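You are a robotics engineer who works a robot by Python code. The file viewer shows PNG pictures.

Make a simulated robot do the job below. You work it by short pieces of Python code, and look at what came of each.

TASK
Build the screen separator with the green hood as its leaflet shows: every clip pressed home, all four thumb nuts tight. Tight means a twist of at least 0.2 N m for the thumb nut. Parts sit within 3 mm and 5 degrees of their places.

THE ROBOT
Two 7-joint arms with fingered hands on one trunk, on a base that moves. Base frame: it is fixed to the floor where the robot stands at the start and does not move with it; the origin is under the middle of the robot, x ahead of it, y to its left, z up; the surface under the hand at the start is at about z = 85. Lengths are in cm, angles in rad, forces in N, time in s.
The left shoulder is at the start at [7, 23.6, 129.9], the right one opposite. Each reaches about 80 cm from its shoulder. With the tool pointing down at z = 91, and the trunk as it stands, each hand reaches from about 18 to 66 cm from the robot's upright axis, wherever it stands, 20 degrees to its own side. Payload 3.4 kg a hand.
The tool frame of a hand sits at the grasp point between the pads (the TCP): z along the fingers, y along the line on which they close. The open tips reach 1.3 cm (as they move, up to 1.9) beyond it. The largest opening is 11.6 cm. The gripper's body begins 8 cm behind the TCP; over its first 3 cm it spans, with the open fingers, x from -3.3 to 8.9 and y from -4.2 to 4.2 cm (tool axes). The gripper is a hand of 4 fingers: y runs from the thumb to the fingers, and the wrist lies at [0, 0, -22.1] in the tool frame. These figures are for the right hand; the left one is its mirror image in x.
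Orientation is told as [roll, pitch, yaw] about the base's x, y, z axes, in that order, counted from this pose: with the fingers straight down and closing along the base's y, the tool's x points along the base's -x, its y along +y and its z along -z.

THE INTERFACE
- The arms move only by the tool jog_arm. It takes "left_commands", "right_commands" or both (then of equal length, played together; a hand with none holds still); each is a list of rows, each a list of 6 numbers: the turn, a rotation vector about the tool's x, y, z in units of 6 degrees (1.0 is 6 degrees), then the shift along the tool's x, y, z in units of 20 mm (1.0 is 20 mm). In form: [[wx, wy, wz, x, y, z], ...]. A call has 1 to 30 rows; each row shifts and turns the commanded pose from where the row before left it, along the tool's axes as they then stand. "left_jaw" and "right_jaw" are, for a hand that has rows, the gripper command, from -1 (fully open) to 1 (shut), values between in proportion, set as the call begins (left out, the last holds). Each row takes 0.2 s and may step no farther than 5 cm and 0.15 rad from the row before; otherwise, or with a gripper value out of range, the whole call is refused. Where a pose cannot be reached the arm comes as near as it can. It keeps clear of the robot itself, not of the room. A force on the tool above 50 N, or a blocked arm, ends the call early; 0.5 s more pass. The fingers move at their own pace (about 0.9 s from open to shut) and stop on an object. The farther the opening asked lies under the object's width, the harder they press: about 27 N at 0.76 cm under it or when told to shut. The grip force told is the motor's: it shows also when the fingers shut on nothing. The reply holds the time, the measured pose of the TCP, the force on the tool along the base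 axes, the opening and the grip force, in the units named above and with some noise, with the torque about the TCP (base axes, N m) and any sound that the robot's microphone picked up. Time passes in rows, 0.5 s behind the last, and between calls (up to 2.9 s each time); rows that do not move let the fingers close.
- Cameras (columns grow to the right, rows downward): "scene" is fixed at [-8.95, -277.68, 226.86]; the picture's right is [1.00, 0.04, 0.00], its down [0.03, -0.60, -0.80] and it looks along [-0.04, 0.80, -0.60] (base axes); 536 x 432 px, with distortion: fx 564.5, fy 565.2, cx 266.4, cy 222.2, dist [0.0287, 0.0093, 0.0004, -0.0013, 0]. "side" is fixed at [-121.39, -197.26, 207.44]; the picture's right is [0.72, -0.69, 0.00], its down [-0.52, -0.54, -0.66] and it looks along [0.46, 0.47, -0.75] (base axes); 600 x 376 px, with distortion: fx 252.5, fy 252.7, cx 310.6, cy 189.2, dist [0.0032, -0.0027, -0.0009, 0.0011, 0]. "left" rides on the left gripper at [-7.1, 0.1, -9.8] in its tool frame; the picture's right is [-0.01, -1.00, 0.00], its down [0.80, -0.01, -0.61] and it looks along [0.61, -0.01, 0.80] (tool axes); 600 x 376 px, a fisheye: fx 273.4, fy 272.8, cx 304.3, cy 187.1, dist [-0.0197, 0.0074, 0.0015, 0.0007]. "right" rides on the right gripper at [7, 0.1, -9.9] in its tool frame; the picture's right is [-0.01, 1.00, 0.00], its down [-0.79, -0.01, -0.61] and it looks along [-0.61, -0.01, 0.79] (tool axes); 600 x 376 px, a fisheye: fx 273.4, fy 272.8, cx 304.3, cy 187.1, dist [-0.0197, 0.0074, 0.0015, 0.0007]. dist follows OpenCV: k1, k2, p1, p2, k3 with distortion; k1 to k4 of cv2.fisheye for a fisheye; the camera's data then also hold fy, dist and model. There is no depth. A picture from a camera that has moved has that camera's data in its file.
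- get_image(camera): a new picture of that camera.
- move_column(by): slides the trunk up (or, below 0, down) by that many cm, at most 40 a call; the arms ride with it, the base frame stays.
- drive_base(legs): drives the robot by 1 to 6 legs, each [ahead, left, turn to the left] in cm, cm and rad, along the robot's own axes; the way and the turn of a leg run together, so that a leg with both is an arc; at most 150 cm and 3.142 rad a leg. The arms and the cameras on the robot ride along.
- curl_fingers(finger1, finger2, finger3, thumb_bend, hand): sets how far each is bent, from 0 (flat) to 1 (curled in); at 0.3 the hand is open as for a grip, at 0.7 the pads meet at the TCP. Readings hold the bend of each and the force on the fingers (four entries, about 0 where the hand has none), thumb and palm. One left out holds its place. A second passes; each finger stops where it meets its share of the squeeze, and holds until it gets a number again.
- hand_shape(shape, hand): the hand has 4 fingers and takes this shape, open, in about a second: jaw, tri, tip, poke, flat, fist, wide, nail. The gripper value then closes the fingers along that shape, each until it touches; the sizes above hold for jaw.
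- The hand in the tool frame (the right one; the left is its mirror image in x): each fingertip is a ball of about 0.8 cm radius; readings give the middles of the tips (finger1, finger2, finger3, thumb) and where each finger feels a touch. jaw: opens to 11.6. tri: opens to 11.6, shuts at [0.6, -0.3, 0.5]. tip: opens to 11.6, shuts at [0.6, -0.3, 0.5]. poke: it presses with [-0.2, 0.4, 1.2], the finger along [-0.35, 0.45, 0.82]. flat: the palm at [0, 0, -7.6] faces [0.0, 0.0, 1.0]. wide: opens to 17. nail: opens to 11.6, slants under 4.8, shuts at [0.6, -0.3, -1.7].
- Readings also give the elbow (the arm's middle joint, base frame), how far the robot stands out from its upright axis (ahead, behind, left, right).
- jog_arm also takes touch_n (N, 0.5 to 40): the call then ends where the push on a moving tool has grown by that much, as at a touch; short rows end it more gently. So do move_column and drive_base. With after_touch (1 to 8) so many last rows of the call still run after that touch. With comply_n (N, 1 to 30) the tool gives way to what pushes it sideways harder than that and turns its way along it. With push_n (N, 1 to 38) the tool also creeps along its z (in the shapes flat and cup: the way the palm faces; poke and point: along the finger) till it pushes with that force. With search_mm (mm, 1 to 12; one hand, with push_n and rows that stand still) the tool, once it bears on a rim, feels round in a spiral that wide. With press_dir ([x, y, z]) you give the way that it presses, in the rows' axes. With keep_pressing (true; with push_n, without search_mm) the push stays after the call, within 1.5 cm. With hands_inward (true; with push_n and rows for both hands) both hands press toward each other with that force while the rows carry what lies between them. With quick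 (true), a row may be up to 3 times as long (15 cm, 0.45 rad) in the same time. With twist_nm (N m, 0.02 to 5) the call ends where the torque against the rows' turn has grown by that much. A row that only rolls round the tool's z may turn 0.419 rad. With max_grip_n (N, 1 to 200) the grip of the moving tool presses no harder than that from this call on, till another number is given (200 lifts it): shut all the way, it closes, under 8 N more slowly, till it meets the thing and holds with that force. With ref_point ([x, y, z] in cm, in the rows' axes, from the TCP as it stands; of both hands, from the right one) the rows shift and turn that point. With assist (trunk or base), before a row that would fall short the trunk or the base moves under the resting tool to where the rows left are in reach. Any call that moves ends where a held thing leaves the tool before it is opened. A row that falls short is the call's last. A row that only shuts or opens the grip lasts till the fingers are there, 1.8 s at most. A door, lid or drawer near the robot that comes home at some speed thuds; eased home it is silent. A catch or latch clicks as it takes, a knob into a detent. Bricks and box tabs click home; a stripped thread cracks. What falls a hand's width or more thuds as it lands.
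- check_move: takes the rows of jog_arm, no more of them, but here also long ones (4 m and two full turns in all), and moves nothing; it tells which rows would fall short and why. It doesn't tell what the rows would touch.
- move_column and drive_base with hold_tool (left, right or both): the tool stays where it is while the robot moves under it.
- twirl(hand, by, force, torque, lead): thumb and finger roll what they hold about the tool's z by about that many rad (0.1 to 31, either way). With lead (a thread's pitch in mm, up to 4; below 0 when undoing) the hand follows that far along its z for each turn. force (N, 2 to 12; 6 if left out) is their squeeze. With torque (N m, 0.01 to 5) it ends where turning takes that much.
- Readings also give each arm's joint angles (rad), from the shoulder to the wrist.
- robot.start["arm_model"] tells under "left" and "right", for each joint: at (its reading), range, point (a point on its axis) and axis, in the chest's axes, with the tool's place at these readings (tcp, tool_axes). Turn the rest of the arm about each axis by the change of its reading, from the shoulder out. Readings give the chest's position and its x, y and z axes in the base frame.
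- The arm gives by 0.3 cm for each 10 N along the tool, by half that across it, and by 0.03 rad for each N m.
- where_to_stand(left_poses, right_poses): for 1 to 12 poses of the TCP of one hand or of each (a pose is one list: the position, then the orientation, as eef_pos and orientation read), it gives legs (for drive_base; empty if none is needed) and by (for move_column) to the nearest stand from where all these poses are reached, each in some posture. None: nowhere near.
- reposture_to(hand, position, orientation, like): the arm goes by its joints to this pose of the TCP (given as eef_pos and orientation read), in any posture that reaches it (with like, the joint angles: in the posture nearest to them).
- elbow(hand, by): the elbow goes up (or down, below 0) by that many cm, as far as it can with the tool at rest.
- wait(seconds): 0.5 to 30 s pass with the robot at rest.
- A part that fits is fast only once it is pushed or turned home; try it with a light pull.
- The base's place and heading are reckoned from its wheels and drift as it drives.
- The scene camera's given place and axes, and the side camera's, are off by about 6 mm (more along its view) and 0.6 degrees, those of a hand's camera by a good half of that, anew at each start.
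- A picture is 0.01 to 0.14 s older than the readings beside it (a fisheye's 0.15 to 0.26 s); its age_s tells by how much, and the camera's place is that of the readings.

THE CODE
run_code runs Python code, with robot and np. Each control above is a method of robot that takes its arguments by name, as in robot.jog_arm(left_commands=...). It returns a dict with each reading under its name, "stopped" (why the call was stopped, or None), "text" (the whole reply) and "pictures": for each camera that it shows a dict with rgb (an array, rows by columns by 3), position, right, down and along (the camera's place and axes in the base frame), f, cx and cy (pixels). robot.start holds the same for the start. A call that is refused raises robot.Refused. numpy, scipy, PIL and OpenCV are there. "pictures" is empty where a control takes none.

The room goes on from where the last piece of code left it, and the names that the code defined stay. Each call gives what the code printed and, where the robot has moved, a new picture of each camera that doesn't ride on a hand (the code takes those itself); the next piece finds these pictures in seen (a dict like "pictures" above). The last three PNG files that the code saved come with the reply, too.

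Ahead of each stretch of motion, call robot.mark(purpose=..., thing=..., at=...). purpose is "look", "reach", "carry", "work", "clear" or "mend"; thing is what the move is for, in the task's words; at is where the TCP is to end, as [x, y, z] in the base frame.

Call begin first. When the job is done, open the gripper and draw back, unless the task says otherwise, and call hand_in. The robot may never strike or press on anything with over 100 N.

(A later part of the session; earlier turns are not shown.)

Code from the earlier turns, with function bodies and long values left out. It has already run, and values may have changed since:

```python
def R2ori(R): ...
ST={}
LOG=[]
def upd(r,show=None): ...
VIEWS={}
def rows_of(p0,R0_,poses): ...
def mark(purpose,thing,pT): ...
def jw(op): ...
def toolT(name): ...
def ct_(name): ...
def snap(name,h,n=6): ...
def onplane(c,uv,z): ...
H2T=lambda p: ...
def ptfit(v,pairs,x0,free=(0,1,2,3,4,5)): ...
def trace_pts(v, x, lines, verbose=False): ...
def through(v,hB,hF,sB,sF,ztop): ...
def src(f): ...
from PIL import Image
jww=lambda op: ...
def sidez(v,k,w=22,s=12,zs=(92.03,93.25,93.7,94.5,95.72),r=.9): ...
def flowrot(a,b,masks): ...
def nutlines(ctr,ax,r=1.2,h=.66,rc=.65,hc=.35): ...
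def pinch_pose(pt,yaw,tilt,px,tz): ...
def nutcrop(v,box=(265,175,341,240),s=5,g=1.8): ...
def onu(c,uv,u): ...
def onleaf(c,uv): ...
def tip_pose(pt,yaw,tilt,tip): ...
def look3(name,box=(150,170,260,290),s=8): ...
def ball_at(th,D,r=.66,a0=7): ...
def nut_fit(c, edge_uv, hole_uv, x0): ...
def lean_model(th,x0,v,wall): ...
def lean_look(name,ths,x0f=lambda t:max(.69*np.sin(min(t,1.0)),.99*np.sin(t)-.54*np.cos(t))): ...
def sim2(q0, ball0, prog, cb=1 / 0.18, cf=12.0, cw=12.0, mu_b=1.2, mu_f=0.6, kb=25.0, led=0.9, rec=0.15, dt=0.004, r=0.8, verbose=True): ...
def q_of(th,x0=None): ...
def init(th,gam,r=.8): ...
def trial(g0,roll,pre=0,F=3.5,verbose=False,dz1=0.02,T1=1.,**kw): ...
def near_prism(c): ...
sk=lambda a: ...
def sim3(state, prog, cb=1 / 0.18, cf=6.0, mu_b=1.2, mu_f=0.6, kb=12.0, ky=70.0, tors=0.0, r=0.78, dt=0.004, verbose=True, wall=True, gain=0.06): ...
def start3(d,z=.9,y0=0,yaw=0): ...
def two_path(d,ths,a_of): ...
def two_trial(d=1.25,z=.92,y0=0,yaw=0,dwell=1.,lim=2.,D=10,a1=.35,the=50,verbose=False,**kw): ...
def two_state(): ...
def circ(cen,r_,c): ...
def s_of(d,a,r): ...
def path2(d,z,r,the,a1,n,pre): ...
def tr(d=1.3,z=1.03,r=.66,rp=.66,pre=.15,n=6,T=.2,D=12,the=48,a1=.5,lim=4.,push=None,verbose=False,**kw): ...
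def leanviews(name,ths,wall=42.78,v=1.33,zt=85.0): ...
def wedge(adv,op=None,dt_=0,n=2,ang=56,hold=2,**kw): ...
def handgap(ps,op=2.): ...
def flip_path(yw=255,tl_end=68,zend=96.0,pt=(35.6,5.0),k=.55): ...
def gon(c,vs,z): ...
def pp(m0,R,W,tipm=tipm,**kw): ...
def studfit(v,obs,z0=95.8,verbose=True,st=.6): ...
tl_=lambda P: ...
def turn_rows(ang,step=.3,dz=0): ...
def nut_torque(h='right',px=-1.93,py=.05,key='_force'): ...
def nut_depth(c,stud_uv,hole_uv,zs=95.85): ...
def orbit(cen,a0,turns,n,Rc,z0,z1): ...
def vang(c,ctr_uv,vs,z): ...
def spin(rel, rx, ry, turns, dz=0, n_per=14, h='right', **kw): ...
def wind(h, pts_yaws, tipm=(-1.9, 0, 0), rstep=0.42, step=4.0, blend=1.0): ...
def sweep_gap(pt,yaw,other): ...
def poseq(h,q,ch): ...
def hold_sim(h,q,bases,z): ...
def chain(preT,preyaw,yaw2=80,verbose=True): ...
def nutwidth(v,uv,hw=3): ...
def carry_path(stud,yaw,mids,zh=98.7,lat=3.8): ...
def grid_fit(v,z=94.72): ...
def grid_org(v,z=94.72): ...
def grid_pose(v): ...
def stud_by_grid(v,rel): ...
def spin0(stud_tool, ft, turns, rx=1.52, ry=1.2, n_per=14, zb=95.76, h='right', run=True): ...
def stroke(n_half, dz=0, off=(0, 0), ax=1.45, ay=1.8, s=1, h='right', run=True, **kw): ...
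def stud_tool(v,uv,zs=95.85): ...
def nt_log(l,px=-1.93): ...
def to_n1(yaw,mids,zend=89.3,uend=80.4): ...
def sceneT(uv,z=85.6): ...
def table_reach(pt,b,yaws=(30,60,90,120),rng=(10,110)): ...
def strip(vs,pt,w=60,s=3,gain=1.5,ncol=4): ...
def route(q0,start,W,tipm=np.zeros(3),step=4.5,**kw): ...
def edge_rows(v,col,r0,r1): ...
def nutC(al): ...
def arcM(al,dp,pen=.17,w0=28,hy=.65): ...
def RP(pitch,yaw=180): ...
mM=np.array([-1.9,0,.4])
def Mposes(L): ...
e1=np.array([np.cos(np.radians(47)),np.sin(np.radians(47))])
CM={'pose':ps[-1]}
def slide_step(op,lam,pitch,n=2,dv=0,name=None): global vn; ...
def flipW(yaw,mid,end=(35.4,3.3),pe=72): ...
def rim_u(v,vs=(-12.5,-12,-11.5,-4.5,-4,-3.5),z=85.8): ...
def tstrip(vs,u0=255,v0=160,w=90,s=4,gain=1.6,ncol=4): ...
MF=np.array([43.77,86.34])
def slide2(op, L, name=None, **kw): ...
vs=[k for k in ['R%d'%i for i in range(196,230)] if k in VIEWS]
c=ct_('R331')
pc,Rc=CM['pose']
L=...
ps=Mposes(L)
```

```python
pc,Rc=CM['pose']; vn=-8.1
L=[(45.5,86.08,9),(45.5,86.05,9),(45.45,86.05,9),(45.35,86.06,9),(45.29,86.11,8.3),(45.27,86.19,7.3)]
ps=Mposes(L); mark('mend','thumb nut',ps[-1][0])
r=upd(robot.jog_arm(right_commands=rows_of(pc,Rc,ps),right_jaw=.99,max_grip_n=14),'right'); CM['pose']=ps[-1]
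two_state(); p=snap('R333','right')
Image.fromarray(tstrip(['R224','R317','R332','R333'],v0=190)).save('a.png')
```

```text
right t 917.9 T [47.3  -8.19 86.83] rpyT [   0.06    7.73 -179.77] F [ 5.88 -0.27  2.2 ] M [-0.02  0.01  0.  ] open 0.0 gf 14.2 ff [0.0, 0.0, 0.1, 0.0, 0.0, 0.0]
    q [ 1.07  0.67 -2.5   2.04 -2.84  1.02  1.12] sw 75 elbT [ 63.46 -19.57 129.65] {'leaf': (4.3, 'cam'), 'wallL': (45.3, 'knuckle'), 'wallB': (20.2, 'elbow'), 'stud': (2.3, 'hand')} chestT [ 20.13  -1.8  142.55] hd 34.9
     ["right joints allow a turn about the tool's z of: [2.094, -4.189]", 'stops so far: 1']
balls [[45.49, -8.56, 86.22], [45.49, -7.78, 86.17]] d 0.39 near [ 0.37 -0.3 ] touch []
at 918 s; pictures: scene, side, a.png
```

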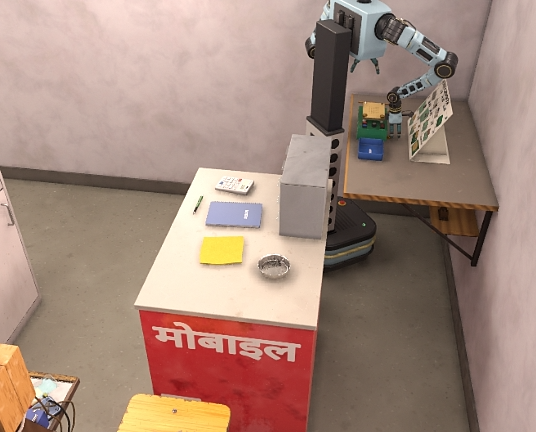

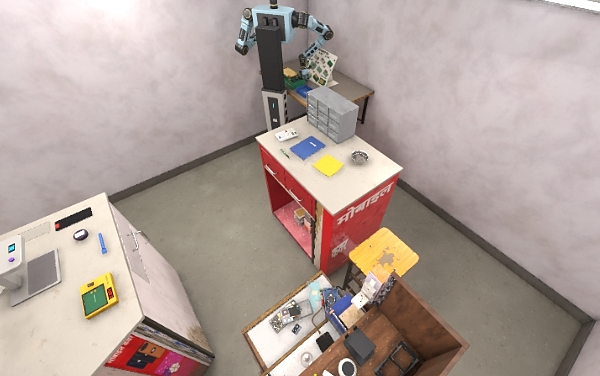

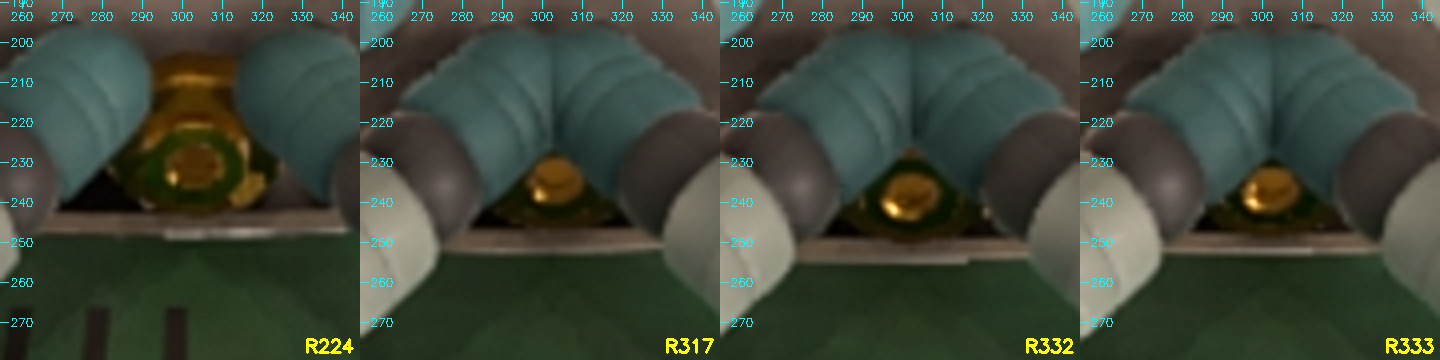

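```python
pc,Rc=CM['pose']; vn=-8.08
L=[(45.4,86.1,8.5),(45.4,86.05,9),(45.35,86.05,9),(45.25,86.06,9),(45.2,86.11,8.3),(45.18,86.19,7.3)]
ps=Mposes(L); mark('mend','thumb nut',ps[-1][0])
r=upd(robot.jog_arm(right_commands=rows_of(pc,Rc,ps),right_jaw=jw(.18)),'right'); CM['pose']=ps[-1]
two_state(); p=snap('R334','right')
Image.fromarray(tstrip(['R224','R317','R333','R334'],v0=190)).save('a.png')
```

```text
right t 919.5 T [47.28 -8.19 86.82] rpyT [  -0.34    7.62 -179.83] F [7.84 0.18 3.1 ] M [-0.03 -0.    0.02] open 0.0 gf 14.1 ff [0.0, 0.0, 0.1, 0.1, 0.0, 0.0]
    q [ 1.07  0.67 -2.51  2.04 -2.85  1.02  1.14] sw 75 elbT [ 63.37 -19.31 129.73] {'leaf': (4.3, 'cam'), 'wallL': (45.3, 'knuckle'), 'wallB': (20.1, 'elbow'), 'stud': (2.4, 'hand')} chestT [ 20.21  -1.8  142.51] hd 34.9
     ["right joints allow a turn about the tool's z of: [2.094, -4.189]", 'stops so far: 1']
balls [[45.46, -8.55, 86.21], [45.47, -7.77, 86.17]] d 0.39 near [ 0.37 -0.3 ] touch []
at 920 s; pictures: scene, side, a.png
```

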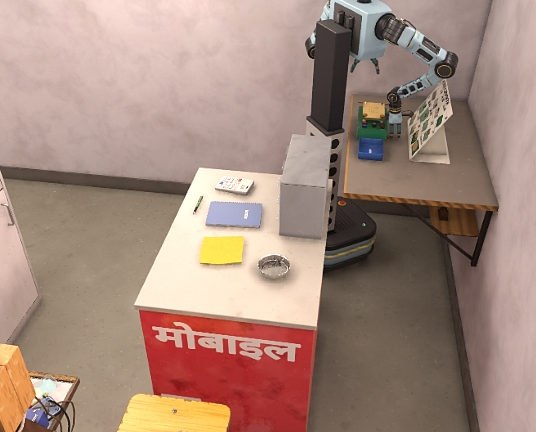

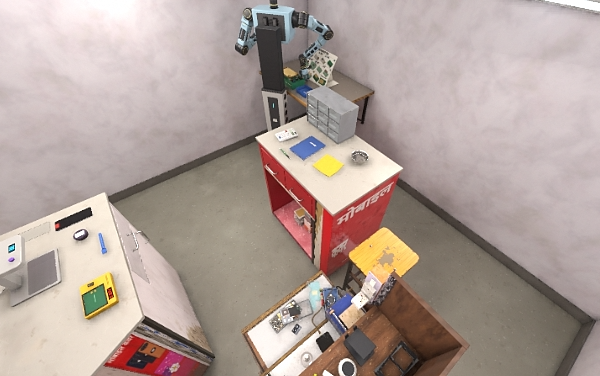

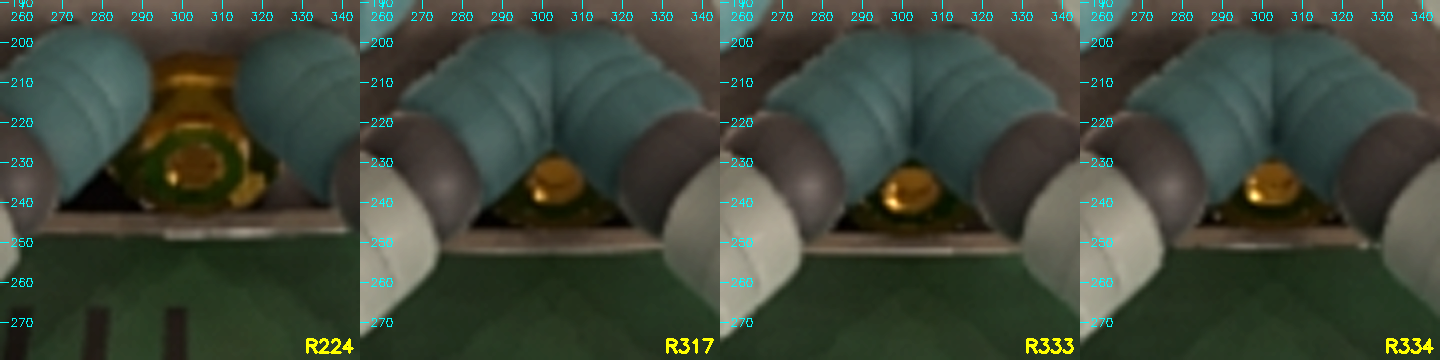

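```python
pc,Rc=CM['pose']
L=[(45.25,86.1,8.5),(45.22,86.06,9),(45.18,86.1,8.5),(45.16,86.19,7.3)]
ps=Mposes(L)
r=upd(robot.jog_arm(right_commands=rows_of(pc,Rc,ps),right_jaw=jw(.36)),'right'); CM['pose']=ps[-1]
two_state(); p=snap('R335','right')
Image.fromarray(tstrip(['R224','R317','R334','R335'],v0=190)).save('a.png')
```

```text
right t 920.9 T [47.05 -8.28 86.8 ] rpyT [   0.      7.45 -179.77] F [2.27 1.19 1.9 ] M [ 0.03  0.02 -0.05] open 0.38 gf 0.2 ff [0.0, 0.2, 2.1, 0.0, 0.0, 0.0]
    q [ 1.07  0.67 -2.5   2.04 -2.84  1.02  1.13] sw 76 elbT [ 63.39 -19.35 129.91] {'leaf': (4.5, 'cam'), 'wallL': (45.3, 'knuckle'), 'wallB': (20.2, 'elbow'), 'stud': (2.1, 'hand')} chestT [ 20.1   -1.81 142.53] hd 34.9
     ['right_touch: [-, -, [-2.14, -0.67, 0.86], -]', "right joints allow a turn about the tool's z of: [2.094, -4.189]", 'stops so far: 1']
balls [[45.21, -9.53, 85.9], [45.2, -7.35, 86.09]] d 1.09 near [ 1.03 -0.85] touch [(2, [-0.17, -0.26, -0.42])]
at 921 s; pictures: scene, side, a.png
```

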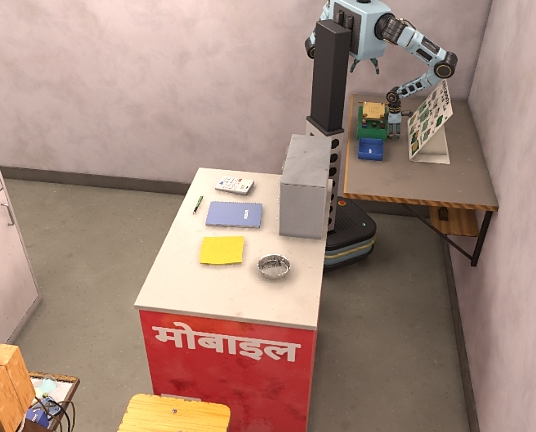

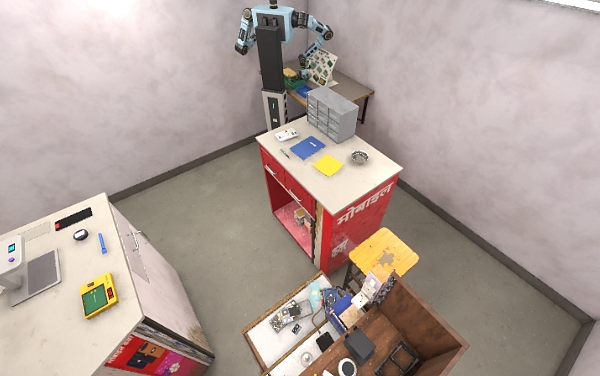

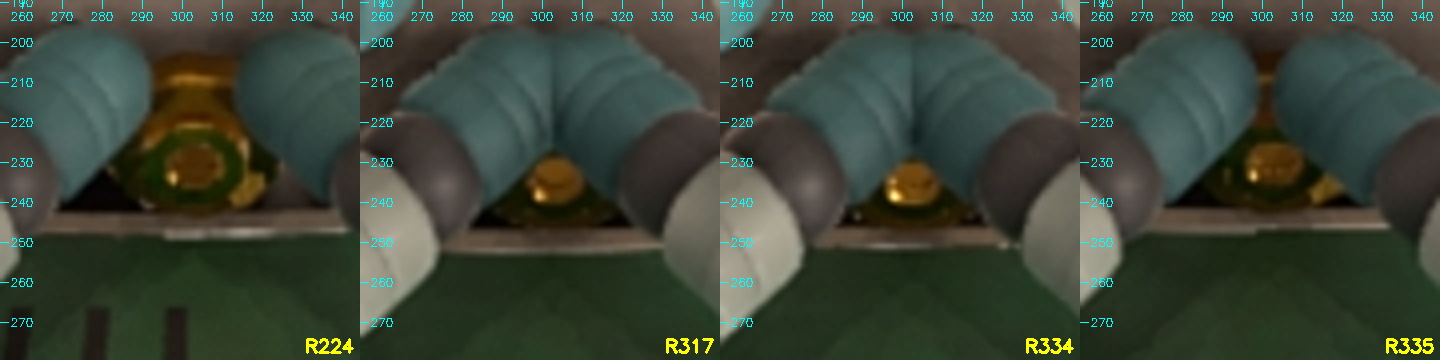

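```python
pc,Rc=CM['pose']; vn=-8.08
L=[(45.65,86.15,9),(45.85,86.05,9),(45.7,86.03,9),(45.52,86.03,9),(45.4,86.05,9),(45.33,86.1,8.3),(45.31,86.19,7.3)]
ps=Mposes(L); mark('mend','thumb nut',ps[-1][0])
r=upd(robot.jog_arm(right_commands=rows_of(pc,Rc,ps),right_jaw=jw(.05)),'right'); CM['pose']=ps[-1]
two_state(); p=snap('R336','right')
Image.fromarray(tstrip(['R224','R317','R335','R336'],v0=190)).save('a.png')
```

```text
right t 922.7 T [47.27 -8.15 86.71] rpyT [  0.17   7.45 179.95] F [5.33 0.87 1.4 ] M [ 0.02 -0.02 -0.04] open 0.0 gf 13.7 ff [0.0, 0.0, 0.0, 0.0, 0.0, 0.0]
    q [ 1.06  0.68 -2.48  2.03 -2.84  1.02  1.1 ] sw 76 elbT [ 63.12 -20.   129.6 ] {'leaf': (4.4, 'cam'), 'wallL': (45.2, 'knuckle'), 'wallB': (20.4, 'elbow'), 'stud': (2.2, 'hand')} chestT [ 19.97  -1.77 142.57] hd 34.9
     ["right joints allow a turn about the tool's z of: [2.094, -4.189]", 'stops so far: 1']
balls [[45.4, -8.71, 86.05], [45.41, -7.63, 86.06]] d 0.54 near [ 0.53 -0.47] touch []
at 923 s; pictures: scene, side, a.png
```

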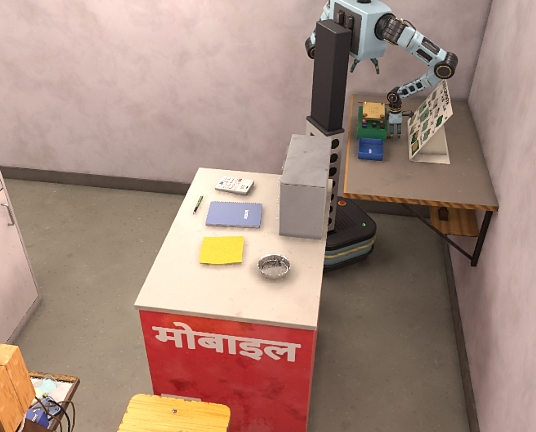

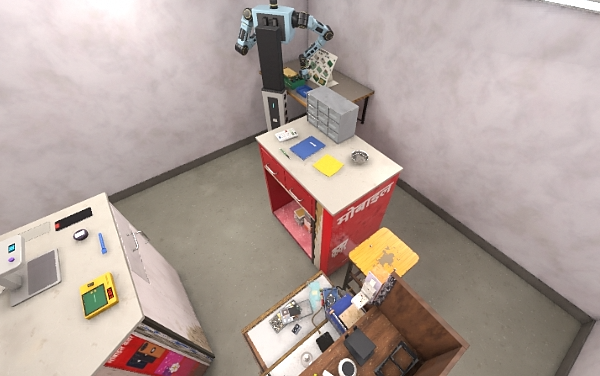

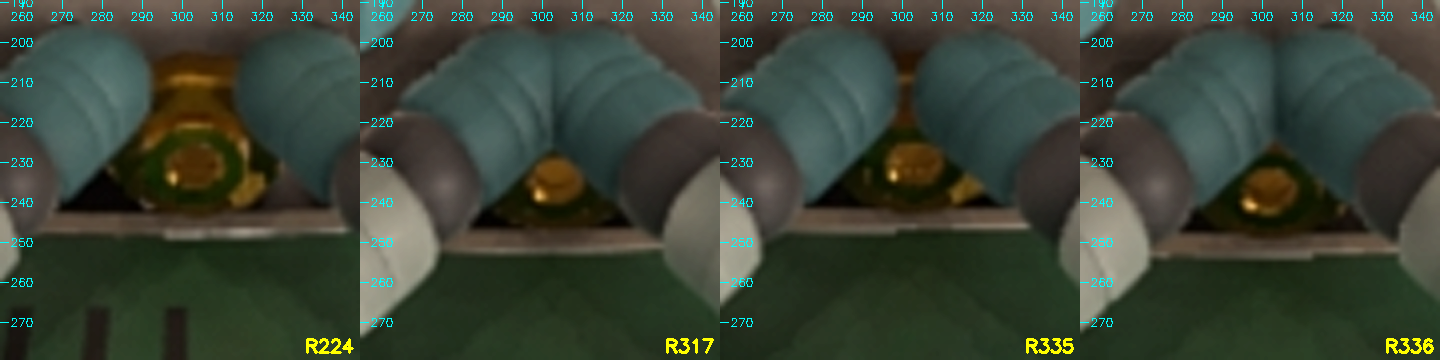

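```python
print(ST['right_bend'])
r=upd(robot.curl_fingers(finger1=.69,finger2=.705,finger3=.705,thumb_bend=.69,hand='right'),'right'); print(ST['right_bend'])
two_state(); p=snap('R337','right')
Image.fromarray(tstrip(['R225','R317','R336','R337'],v0=190)).save('a.png')
```

```text
[0.71, 0.71, 0.71, 0.7]
right t 923.7 T [47.23 -8.19 86.76] rpyT [  0.17   7.39 179.95] F [ 4.52 -0.64  3.5 ] M [0.05 0.04 0.  ] open 0.4 gf 2.8 ff [0.0, 0.1, 5.7, 0.0, 0.0, 0.0]
    q [ 1.06  0.69 -2.48  2.04 -2.84  1.02  1.1 ] sw 76 elbT [ 63.23 -19.82 129.65] {'leaf': (4.5, 'cam'), 'wallL': (45.3, 'knuckle'), 'wallB': (20.5, 'elbow'), 'stud': (2.2, 'hand')} chestT [ 19.92  -1.75 142.57] hd 34.9
     ['left_mean force: [-0.01, -0.06, -0.05]', 'right_mean force: [4.97, -1.28, 2.2]', 'right_touch: [-, -, [-2.27, -0.87, 0.83], -]', 'stops so far: 1']
[0.69, 0.7, 0.7, 0.69]
balls [[45.31, -8.99, 86.04], [45.4, -7.36, 86.05]] d 0.81 near [ 0.91 -1.  ] touch [(2, [-0.31, 0.04, -0.4])]
at 924 s; pictures: scene, side, a.png
```

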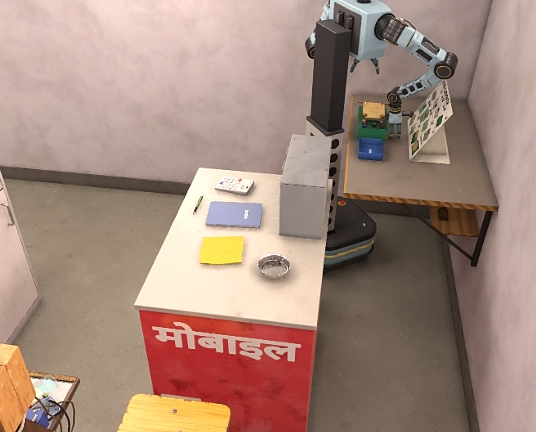

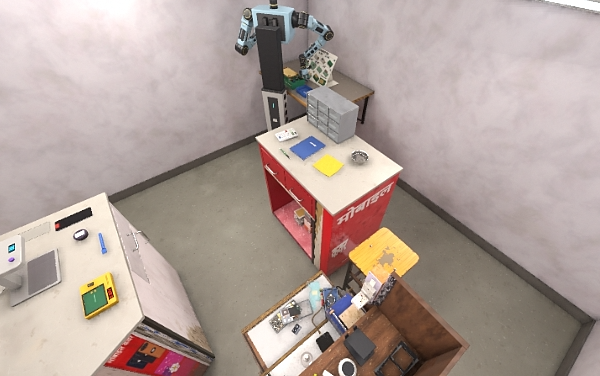

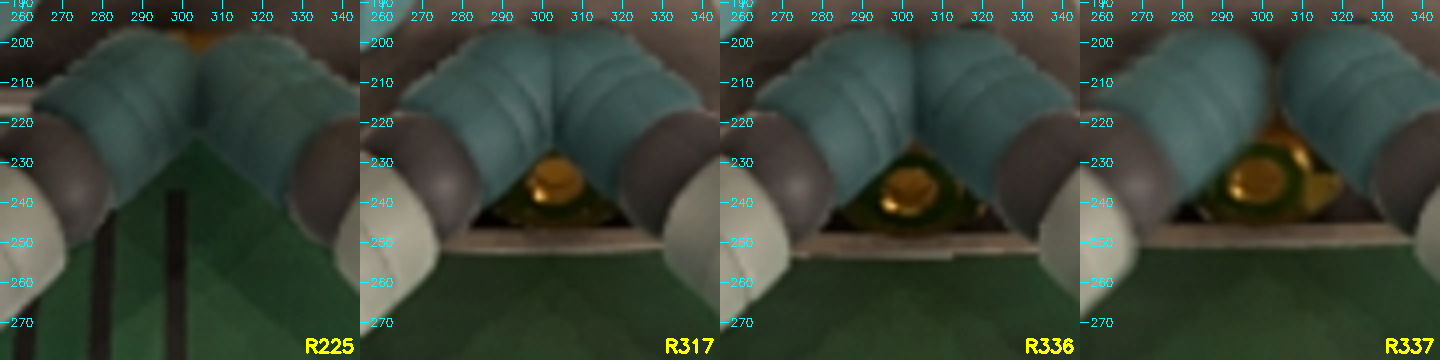

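```python
print('nut',onplane(ct_('R337'),(298.3,234.8),86.0), toolT('R337')[0])
pc,Rc=CM['pose']; vn=-7.88
ps=Mposes([(45.6,86.15,9),(45.85,86.06,9)])
r=upd(robot.jog_arm(right_commands=rows_of(pc,Rc,ps))); CM['pose']=ps[-1]
r=upd(robot.curl_fingers(finger2=.717,finger3=.717,hand='right')); print(ST['right_bend']); two_state()
pc,Rc=CM['pose']
ps=Mposes([(45.65,86.03,9),(45.5,86.03,9),(45.38,86.05,9),(45.32,86.1,8.3),(45.3,86.19,7.3)])
r=upd(robot.jog_arm(right_commands=rows_of(pc,Rc,ps)),'right'); CM['pose']=ps[-1]
two_state(); p=snap('R338','right')
Image.fromarray(tstrip(['R225','R317','R337','R338'],v0=190)).save('a.png')
```

```text
nut [43.92 -7.87 86.  ] [47.28 -8.15 86.83]
[0.69, 0.7, 0.71, 0.69]
balls [[45.66, -8.78, 86.07], [45.68, -7.32, 86.02]] d 0.73 near [ 0.91 -1.  ] touch []
right t 927.6 T [47.32 -7.93 86.77] rpyT [  0.17   7.45 179.83] F [2.33 0.7  1.7 ] M [ 0.03  0.01 -0.01] open 0.4 gf 2.5 ff [0.1, 0.0, 4.7, 0.0, 0.0, 0.1]
    q [ 1.05  0.69 -2.46  2.04 -2.84  1.03  1.09] sw 78 elbT [ 62.85 -20.15 129.63] {'leaf': (4.5, 'cam'), 'wallL': (45.1, 'knuckle'), 'wallB': (20.5, 'elbow'), 'stud': (2.1, 'hand')} chestT [ 20.01  -1.84 142.47] hd 34.9
     ['right_touch: [-, -, [-2.08, -0.2, 0.74], -]', "right joints allow a turn about the tool's z of: [2.094, -4.189]", 'stops so far: 1']
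balls [[45.48, -8.86, 86.16], [45.45, -7.43, 86.2]] d 0.72 near [ 0.91 -1.  ] touch [(2, [-0.1, -0.3, -0.44])]
at 928 s; pictures: scene, side, a.png
```

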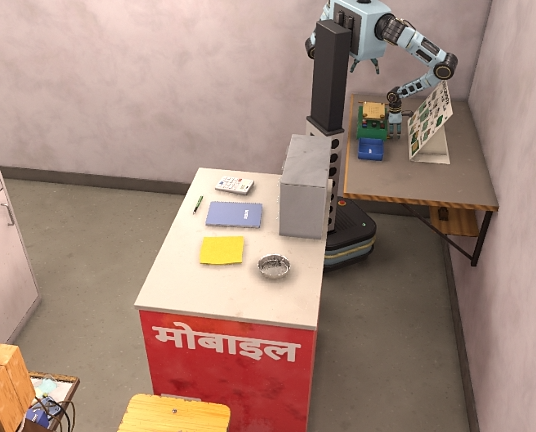

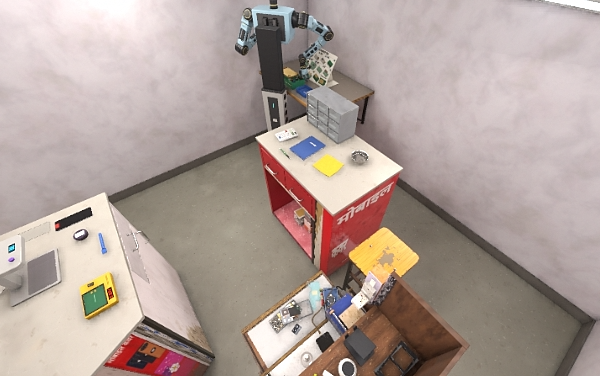

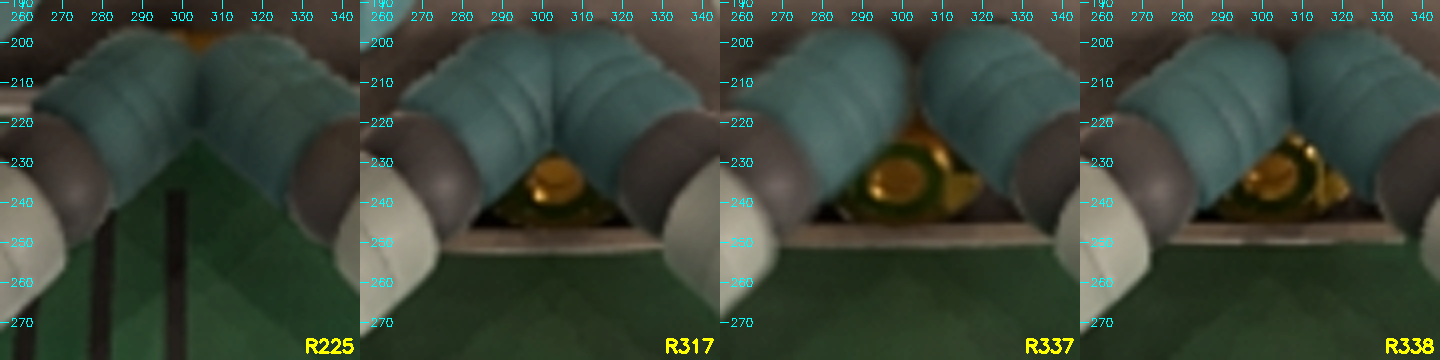

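```python
print('nut',onplane(ct_('R338'),(302.5,233.8),86.0), toolT('R338')[0])
pc,Rc=CM['pose']; vn=-7.85
ps=Mposes([(45.7,86.15,9),(45.95,86.05,9),(45.8,86.03,9),(45.62,86.03,9),(45.48,86.05,9),(45.42,86.1,8.3),(45.4,86.19,7.3)])
r=upd(robot.jog_arm(right_commands=rows_of(pc,Rc,ps),right_jaw=1.,max_grip_n=3),'right'); CM['pose']=ps[-1]
two_state(); p=snap('R339','right')
Image.fromarray(tstrip(['R317','R328','R338','R339'],v0=190)).save('a.png')
```

```text
nut [44.04 -7.85 86.  ] [47.33 -7.91 86.85]
right t 929.4 T [47.34 -8.04 86.76] rpyT [ -0.23   7.39 179.66] F [3.21 0.1  1.  ] M [ 0.02 -0.02  0.  ] open 0.02 gf 2.2 ff [0.0, 0.0, 0.0, 0.1, 0.0, 0.1]
    q [ 1.03  0.72 -2.44  2.03 -2.85  1.03  1.07] sw 79 elbT [ 62.97 -20.86 129.19] {'leaf': (4.1, 'cam'), 'wallL': (45.1, 'knuckle'), 'wallB': (20.5, 'elbow'), 'stud': (2.4, 'hand')} chestT [ 20.19  -1.8  142.51] hd 34.9
     ["right joints allow a turn about the tool's z of: [2.094, -4.189]", 'stops so far: 1']
balls [[45.53, -8.71, 86.03], [45.48, -7.47, 86.04]] d 0.62 near [ 0.55 -0.64] touch []
at 929 s; pictures: scene, side, a.png
```

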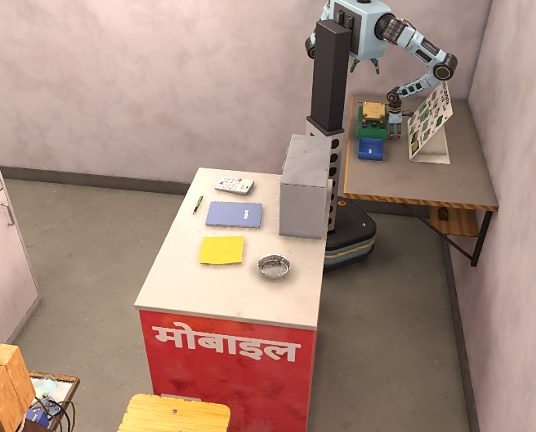

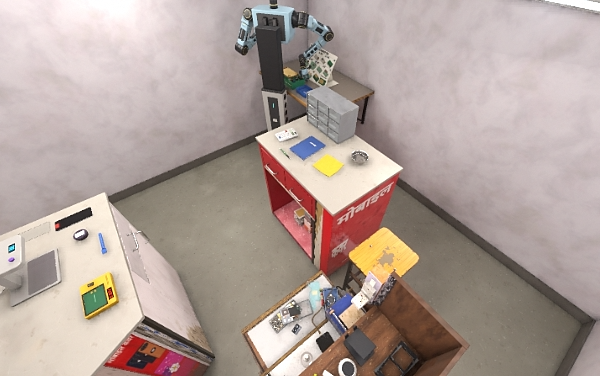

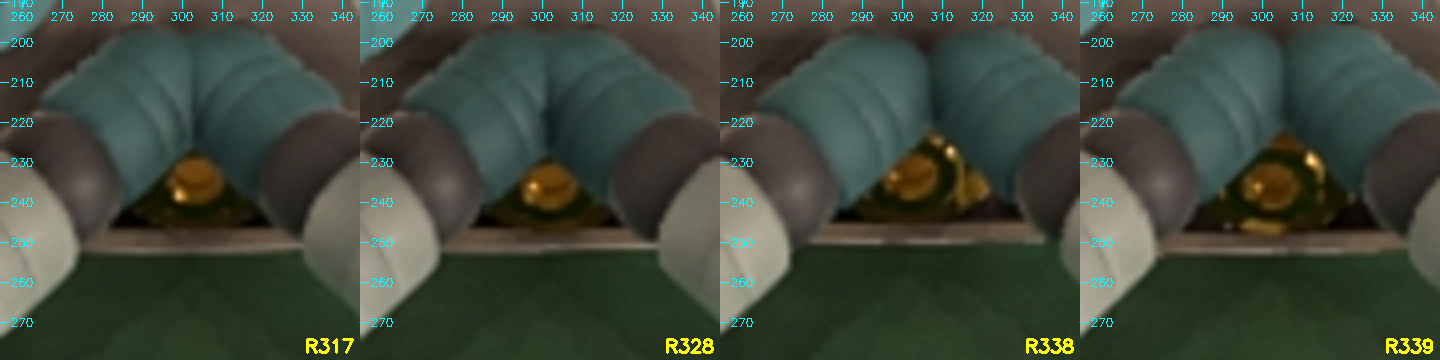

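```python
pc,Rc=CM['pose']; vn=-7.77
P_=[(45.39,86.29),(45.38,86.39),(45.37,86.49),(45.35,86.6),(45.32,86.71),(45.28,86.83),(45.22,86.95),(45.14,87.07),(45.06,87.18),(44.97,87.29),(44.88,87.40),(44.80,87.49),(44.73,87.55)]
L=[(a,b,pt) for (a,b),pt in zip(P_,np.linspace(5.7,-13,13))]
ps=Mposes(L); mark('mend','thumb nut',ps[-1][0])
r=upd(robot.jog_arm(right_commands=rows_of(pc,Rc,ps)),'right'); CM['pose']=ps[-1]
Mm=two_state(); print('lam %.2f ax %.2f'%((Mm[[0,2]]-MF)@e1,(Mm[[0,2]]-MF)@[-e1[1],e1[0]])); p=snap('R340','right')
Image.fromarray(tstrip(['R226','R318','R329','R340'])).save('a.png')
```

```text
right t 932.5 T [47.01 -7.89 87.63] rpyT [ -0.23 -12.89 179.72] F [ 8.68 -0.12  7.3 ] M [0.02 0.14 0.  ] open 0.02 gf 2.7 ff [0.0, 6.7, 10.2, 0.1, 0.0, 0.0]
    q [ 0.96  0.96 -2.18  1.98 -2.31  0.75  0.4 ] sw 72 elbT [ 62.29 -26.53 130.9 ] {'leaf': (0.1, 'cam'), 'wallL': (44.9, 'knuckle'), 'wallB': (21.3, 'elbow'), 'stud': (4.2, 'tip')} chestT [ 20.14  -1.76 142.49] hd 34.9
     ['right_touch: [-, [-2.16, 0.64, 1.03], [-2.23, -0.35, 1.11], -]', "right joints allow a turn about the tool's z of: [2.967, -3.665]", 'stops so far: 1']
balls [[45.02, -8.75, 87.54], [45.03, -7.41, 87.68]] d 0.67 near [ 0.55 -0.64] touch [(1, [-0.35, 0.23, -0.43]), (2, [-0.44, -0.11, -0.64])]
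lam 1.79 ax -0.05
at 933 s; pictures: scene, side, a.png
```

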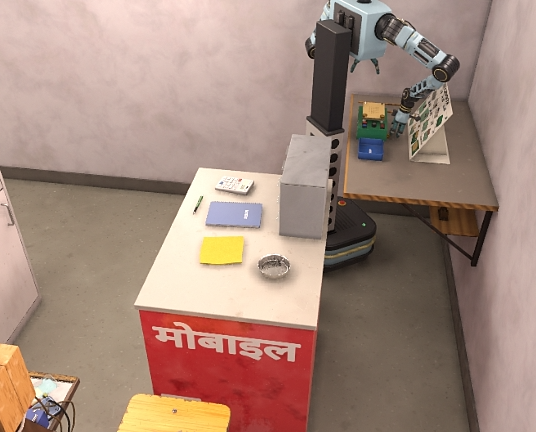

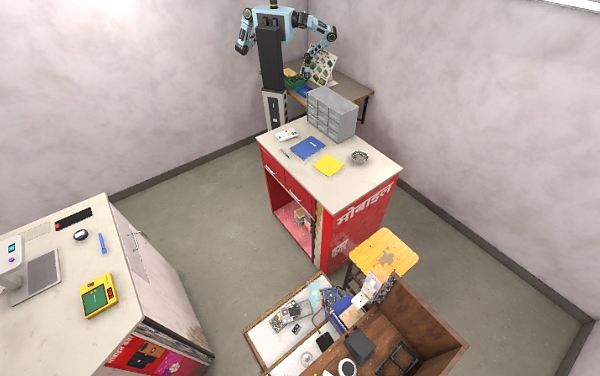

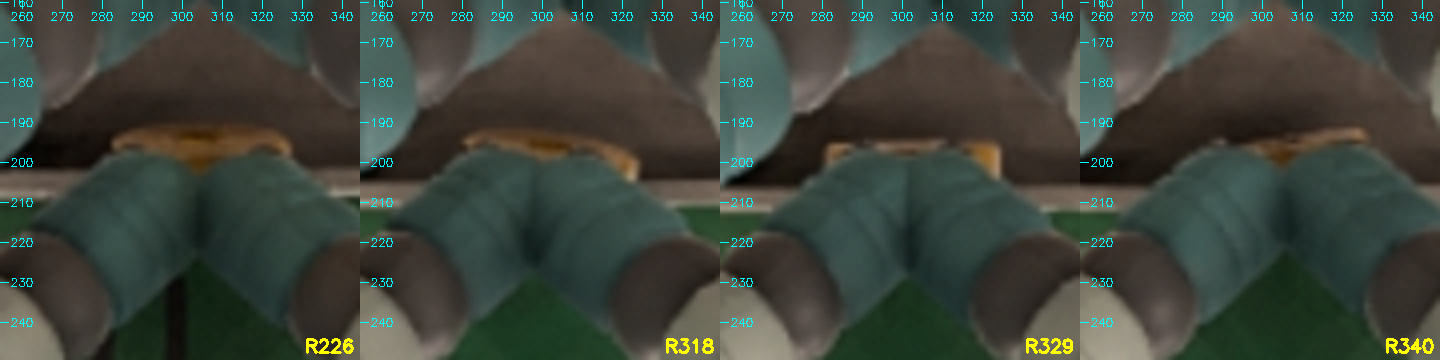

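```python
mark('mend','thumb nut',np.array([43.85,vn,86.42])-RP(-2.5)@mM)
slide2(.42,[(1.4,.12,0,-12.6),(1.36,.12,0,-12.2)],name='R341')
Image.fromarray(tstrip(['R228','R319','R340','R341'])).save('a.png')
```

```text
right t 933.6 T [46.51 -8.03 87.42] rpyT [  -0.4   -12.38 -180.  ] F [1.55 0.5  0.8 ] M [-0.03 -0.01  0.  ] open 0.5 gf 0.1 ff [0.1, 0.0, 0.9, 0.0, 0.0, 0.0]
    q [ 0.95  0.95 -2.18  1.98 -2.34  0.75  0.42] sw 73 elbT [ 61.86 -26.6  130.86] {'leaf': (0.5, 'cam'), 'wallL': (45.0, 'knuckle'), 'wallB': (21.6, 'elbow'), 'stud': (3.7, 'tip')} chestT [ 19.93  -1.77 142.47] hd 34.9
     ['right_touch: [-, -, [-2.14, -0.97, 1.05], -]', "right joints allow a turn about the tool's z of: [2.967, -3.665]", 'stops so far: 1']
balls [[44.58, -9.12, 87.47], [44.58, -6.79, 87.36]] d 1.17 near [ 1.03 -1.03] touch [(2, [-0.38, -0.27, -0.5])]
lam 1.34 ax 0.14
at 934 s; pictures: scene, side, a.png
```

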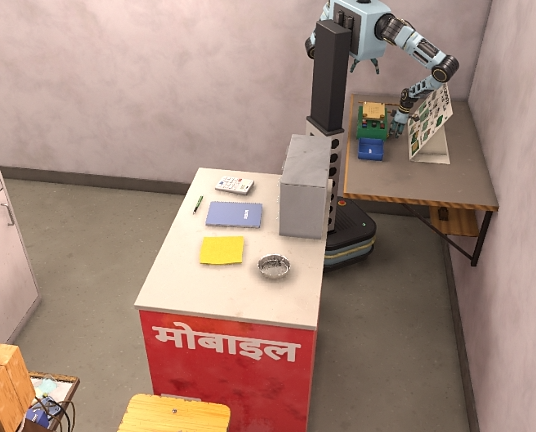

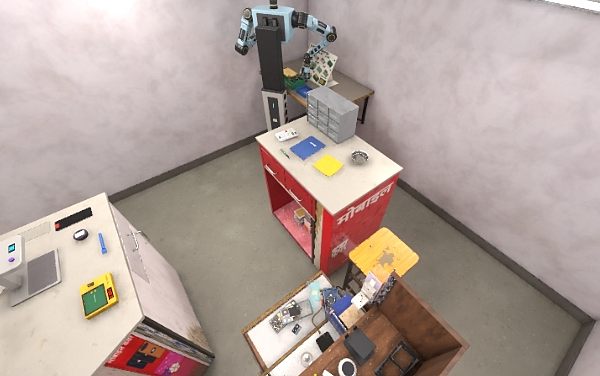

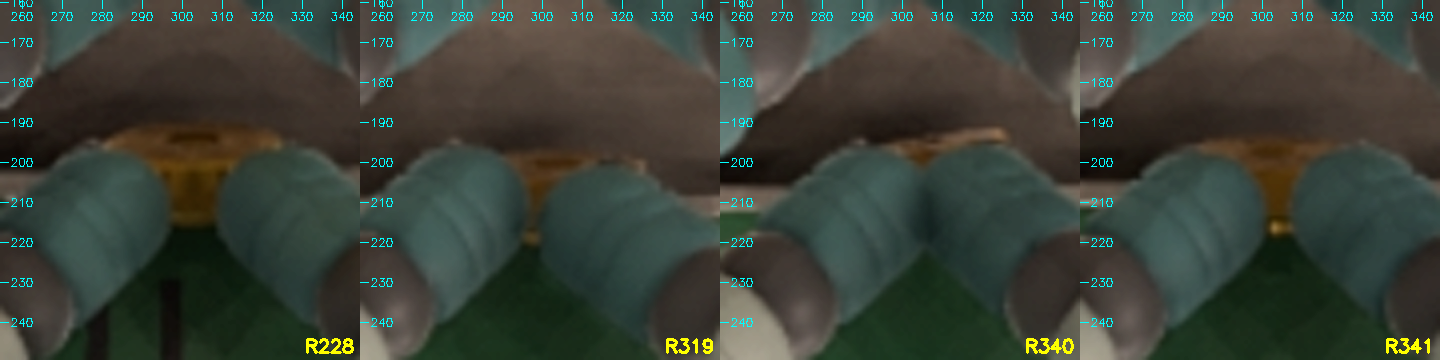

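```python
slide2(None,[(1.15,.12,0,-11),(.92,.12,0,-9.5)],name='R342')
ff=ST['right_finger forces']
if min(ff[1],ff[2])>1.5 and ff[1]+ff[2]>7:
    slide2(.8,[(.76,.12,0,-8.3),(.62,.12,0,-7)],name='R343')
Image.fromarray(tstrip([k for k in ['R230','R341','R342','R343'] if k in VIEWS])).save('a.png')
```

```text
right t 934.5 T [46.43 -7.9  87.4 ] rpyT [ -0.4   -9.4  179.89] F [3.42 1.64 4.6 ] M [-0.    0.09 -0.04] open 0.48 gf 0.1 ff [0.0, 2.4, 5.2, 0.0, 0.1, 0.0]
    q [ 0.92  0.94 -2.16  2.   -2.45  0.8   0.52] sw 76 elbT [ 61.61 -27.04 129.94] {'leaf': (1.0, 'cam'), 'wallL': (44.8, 'knuckle'), 'wallB': (21.6, 'elbow'), 'stud': (3.8, 'tip')} chestT [ 20.14  -1.75 142.34] hd 34.9
     ['right_touch: [-, [-2.09, 0.66, 0.89], [-2.13, -0.79, 0.93], -]', "right joints allow a turn about the tool's z of: [2.793, -3.84]", 'stops so far: 1']
balls [[44.47, -8.89, 87.22], [44.5, -6.65, 87.24]] d 1.12 near [ 1.03 -1.03] touch [(1, [-0.25, 0.34, -0.36]), (2, [-0.32, -0.45, -0.41])]
lam 1.14 ax 0.09
right t 935.4 T [46.4  -7.77 87.42] rpyT [  0.    -7.05 179.72] F [7.13 1.8  9.2 ] M [ 0.04  0.14 -0.05] open 0.87 gf 0.0 ff [0.0, 3.1, 7.1, 0.0, 0.0, 0.0]
    q [ 0.89  0.93 -2.15  2.01 -2.53  0.85  0.58] sw 79 elbT [ 61.63 -26.41 129.74] {'leaf': (1.7, 'cam'), 'wallL': (44.8, 'knuckle'), 'wallB': (21.8, 'elbow'), 'stud': (3.6, 'tip')} chestT [ 20.17  -1.74 142.35] hd 34.9
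     ['right_touch: [-, [-2.08, 0.83, 0.79], [-2.03, -0.85, 0.77], -]', "right joints allow a turn about the tool's z of: [3.491, -3.84]", 'stops so far: 1']
balls [[44.52, -8.95, 87.23], [44.51, -6.53, 87.28]] d 1.21 near [ 1.1  -1.18] touch [(1, [-0.28, 0.36, -0.34]), (2, [-0.22, -0.38, -0.38])]
lam 1.18 ax 0.08
at 935 s; pictures: scene, side, a.png
```

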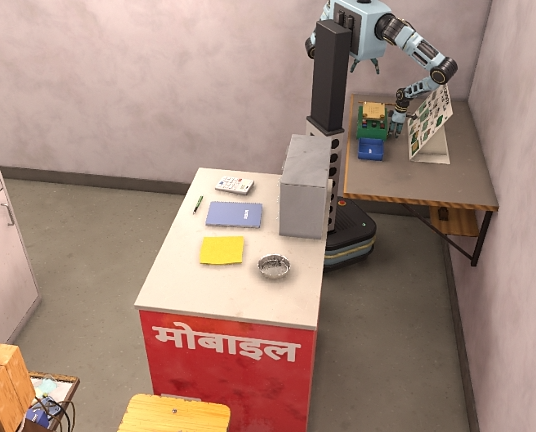

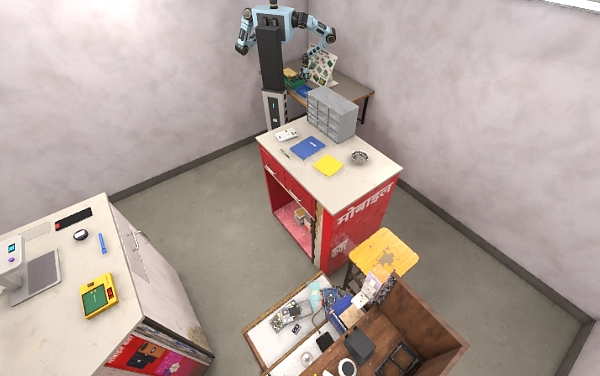

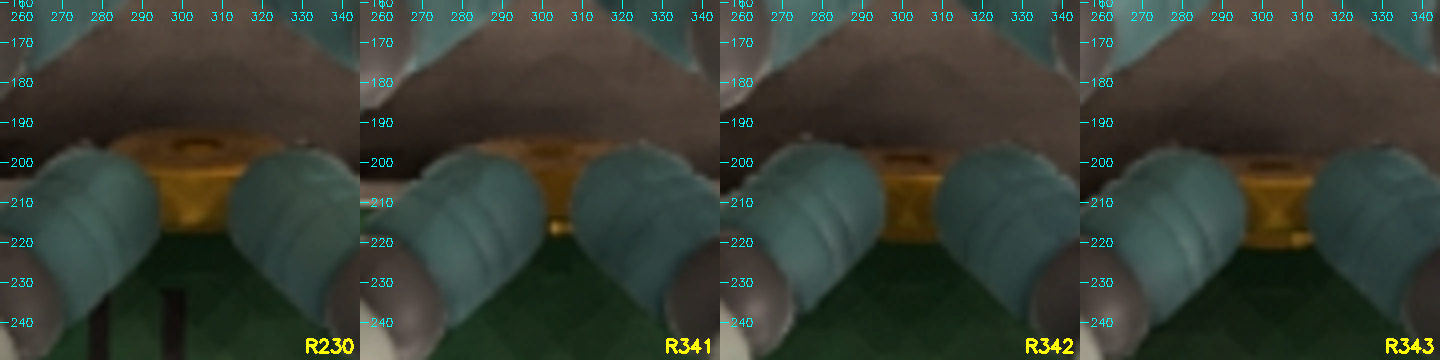

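```python
vn+=.06
slide2(1.27,[(.5,.14,0,-6),(.4,.15,0,-5)],name='R344')
Image.fromarray(tstrip(['R232','R321','R343','R344'])).save('a.png')
```

```text
right t 936.3 T [46.11 -7.87 87.26] rpyT [ -0.17  -5.04 179.89] F [5.77 1.43 6.  ] M [ 0.03  0.13 -0.07] open 1.28 gf 0.1 ff [0.0, 1.3, 6.0, 0.0, 0.0, 0.0]
    q [ 0.86  0.93 -2.15  2.02 -2.6   0.88  0.64] sw 82 elbT [ 61.3  -26.56 129.02] {'leaf': (2.3, 'cam'), 'wallL': (44.8, 'knuckle'), 'wallB': (22.1, 'elbow'), 'stud': (3.1, 'hand')} chestT [ 20.16  -1.73 142.34] hd 34.9
     ['right_touch: [-, [-2.06, 1.05, 0.87], [-2.07, -1.07, 0.74], -]', "right joints allow a turn about the tool's z of: [3.316, -4.014]", 'stops so far: 1']
balls [[44.24, -9.48, 86.87], [44.16, -6.37, 86.97]] d 1.56 near [ 1.46 -1.41] touch [(1, [-0.27, 0.57, -0.3]), (2, [-0.17, -0.42, -0.27])]
lam 0.72 ax 0.08
at 936 s; pictures: scene, side, a.png
```

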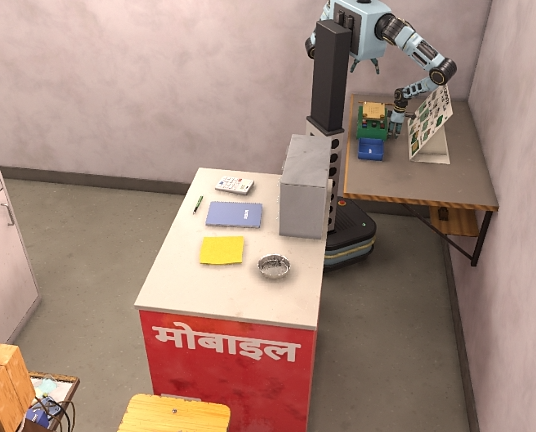

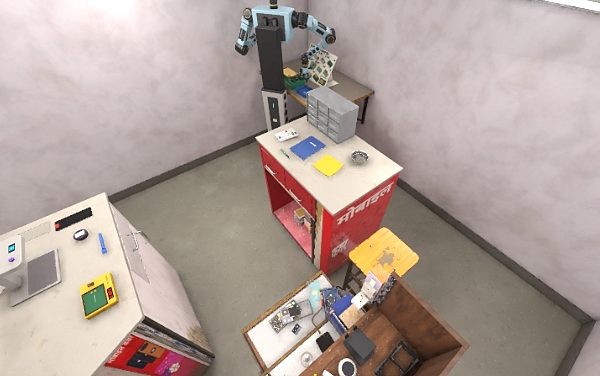

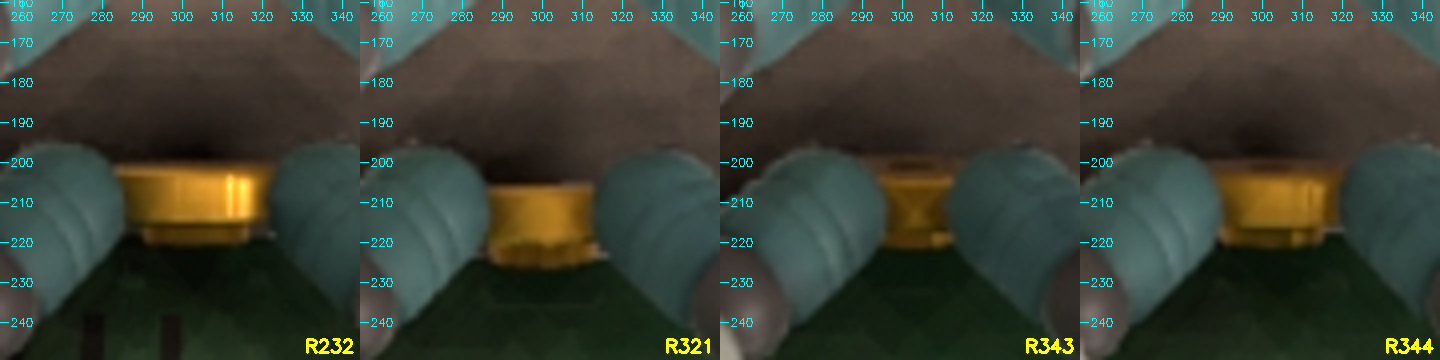

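```python
vn+=.12
slide2(1.65,[(.22,.16,0,-4),(.08,.17,0,-3)],name='R345')
Image.fromarray(tstrip(['R233','R234','R344','R345'])).save('a.png')
```

```text
right t 937.3 T [45.69 -7.86 86.91] rpyT [ -0.06  -3.04 179.66] F [ 0.15 -1.19  0.6 ] M [-0.03  0.01  0.01] open 1.66 gf 0.0 ff [0.0, 1.4, 1.0, 0.0, 0.0, 0.1]
    q [ 0.83  0.9  -2.14  2.02 -2.67  0.92  0.69] sw 85 elbT [ 61.08 -26.41 128.3 ] {'leaf': (3.0, 'cam'), 'wallL': (44.8, 'knuckle'), 'wallB': (22.5, 'elbow'), 'stud': (2.3, 'hand')} chestT [ 20.04  -1.79 142.35] hd 34.9
     ['right_touch: [-, [-1.89, 1.1, 0.54], [-1.96, -1.24, 0.52], -]', "right joints allow a turn about the tool's z of: [3.142, -4.014]", 'stops so far: 1']
balls [[43.81, -9.67, 86.59], [43.8, -5.98, 86.47]] d 1.85 near [ 1.59 -1.54] touch [(1, [-0.04, 0.72, -0.12]), (2, [-0.09, -0.63, 0.02])]
lam 0.16 ax 0.10
at 937 s; pictures: scene, side, a.png
```

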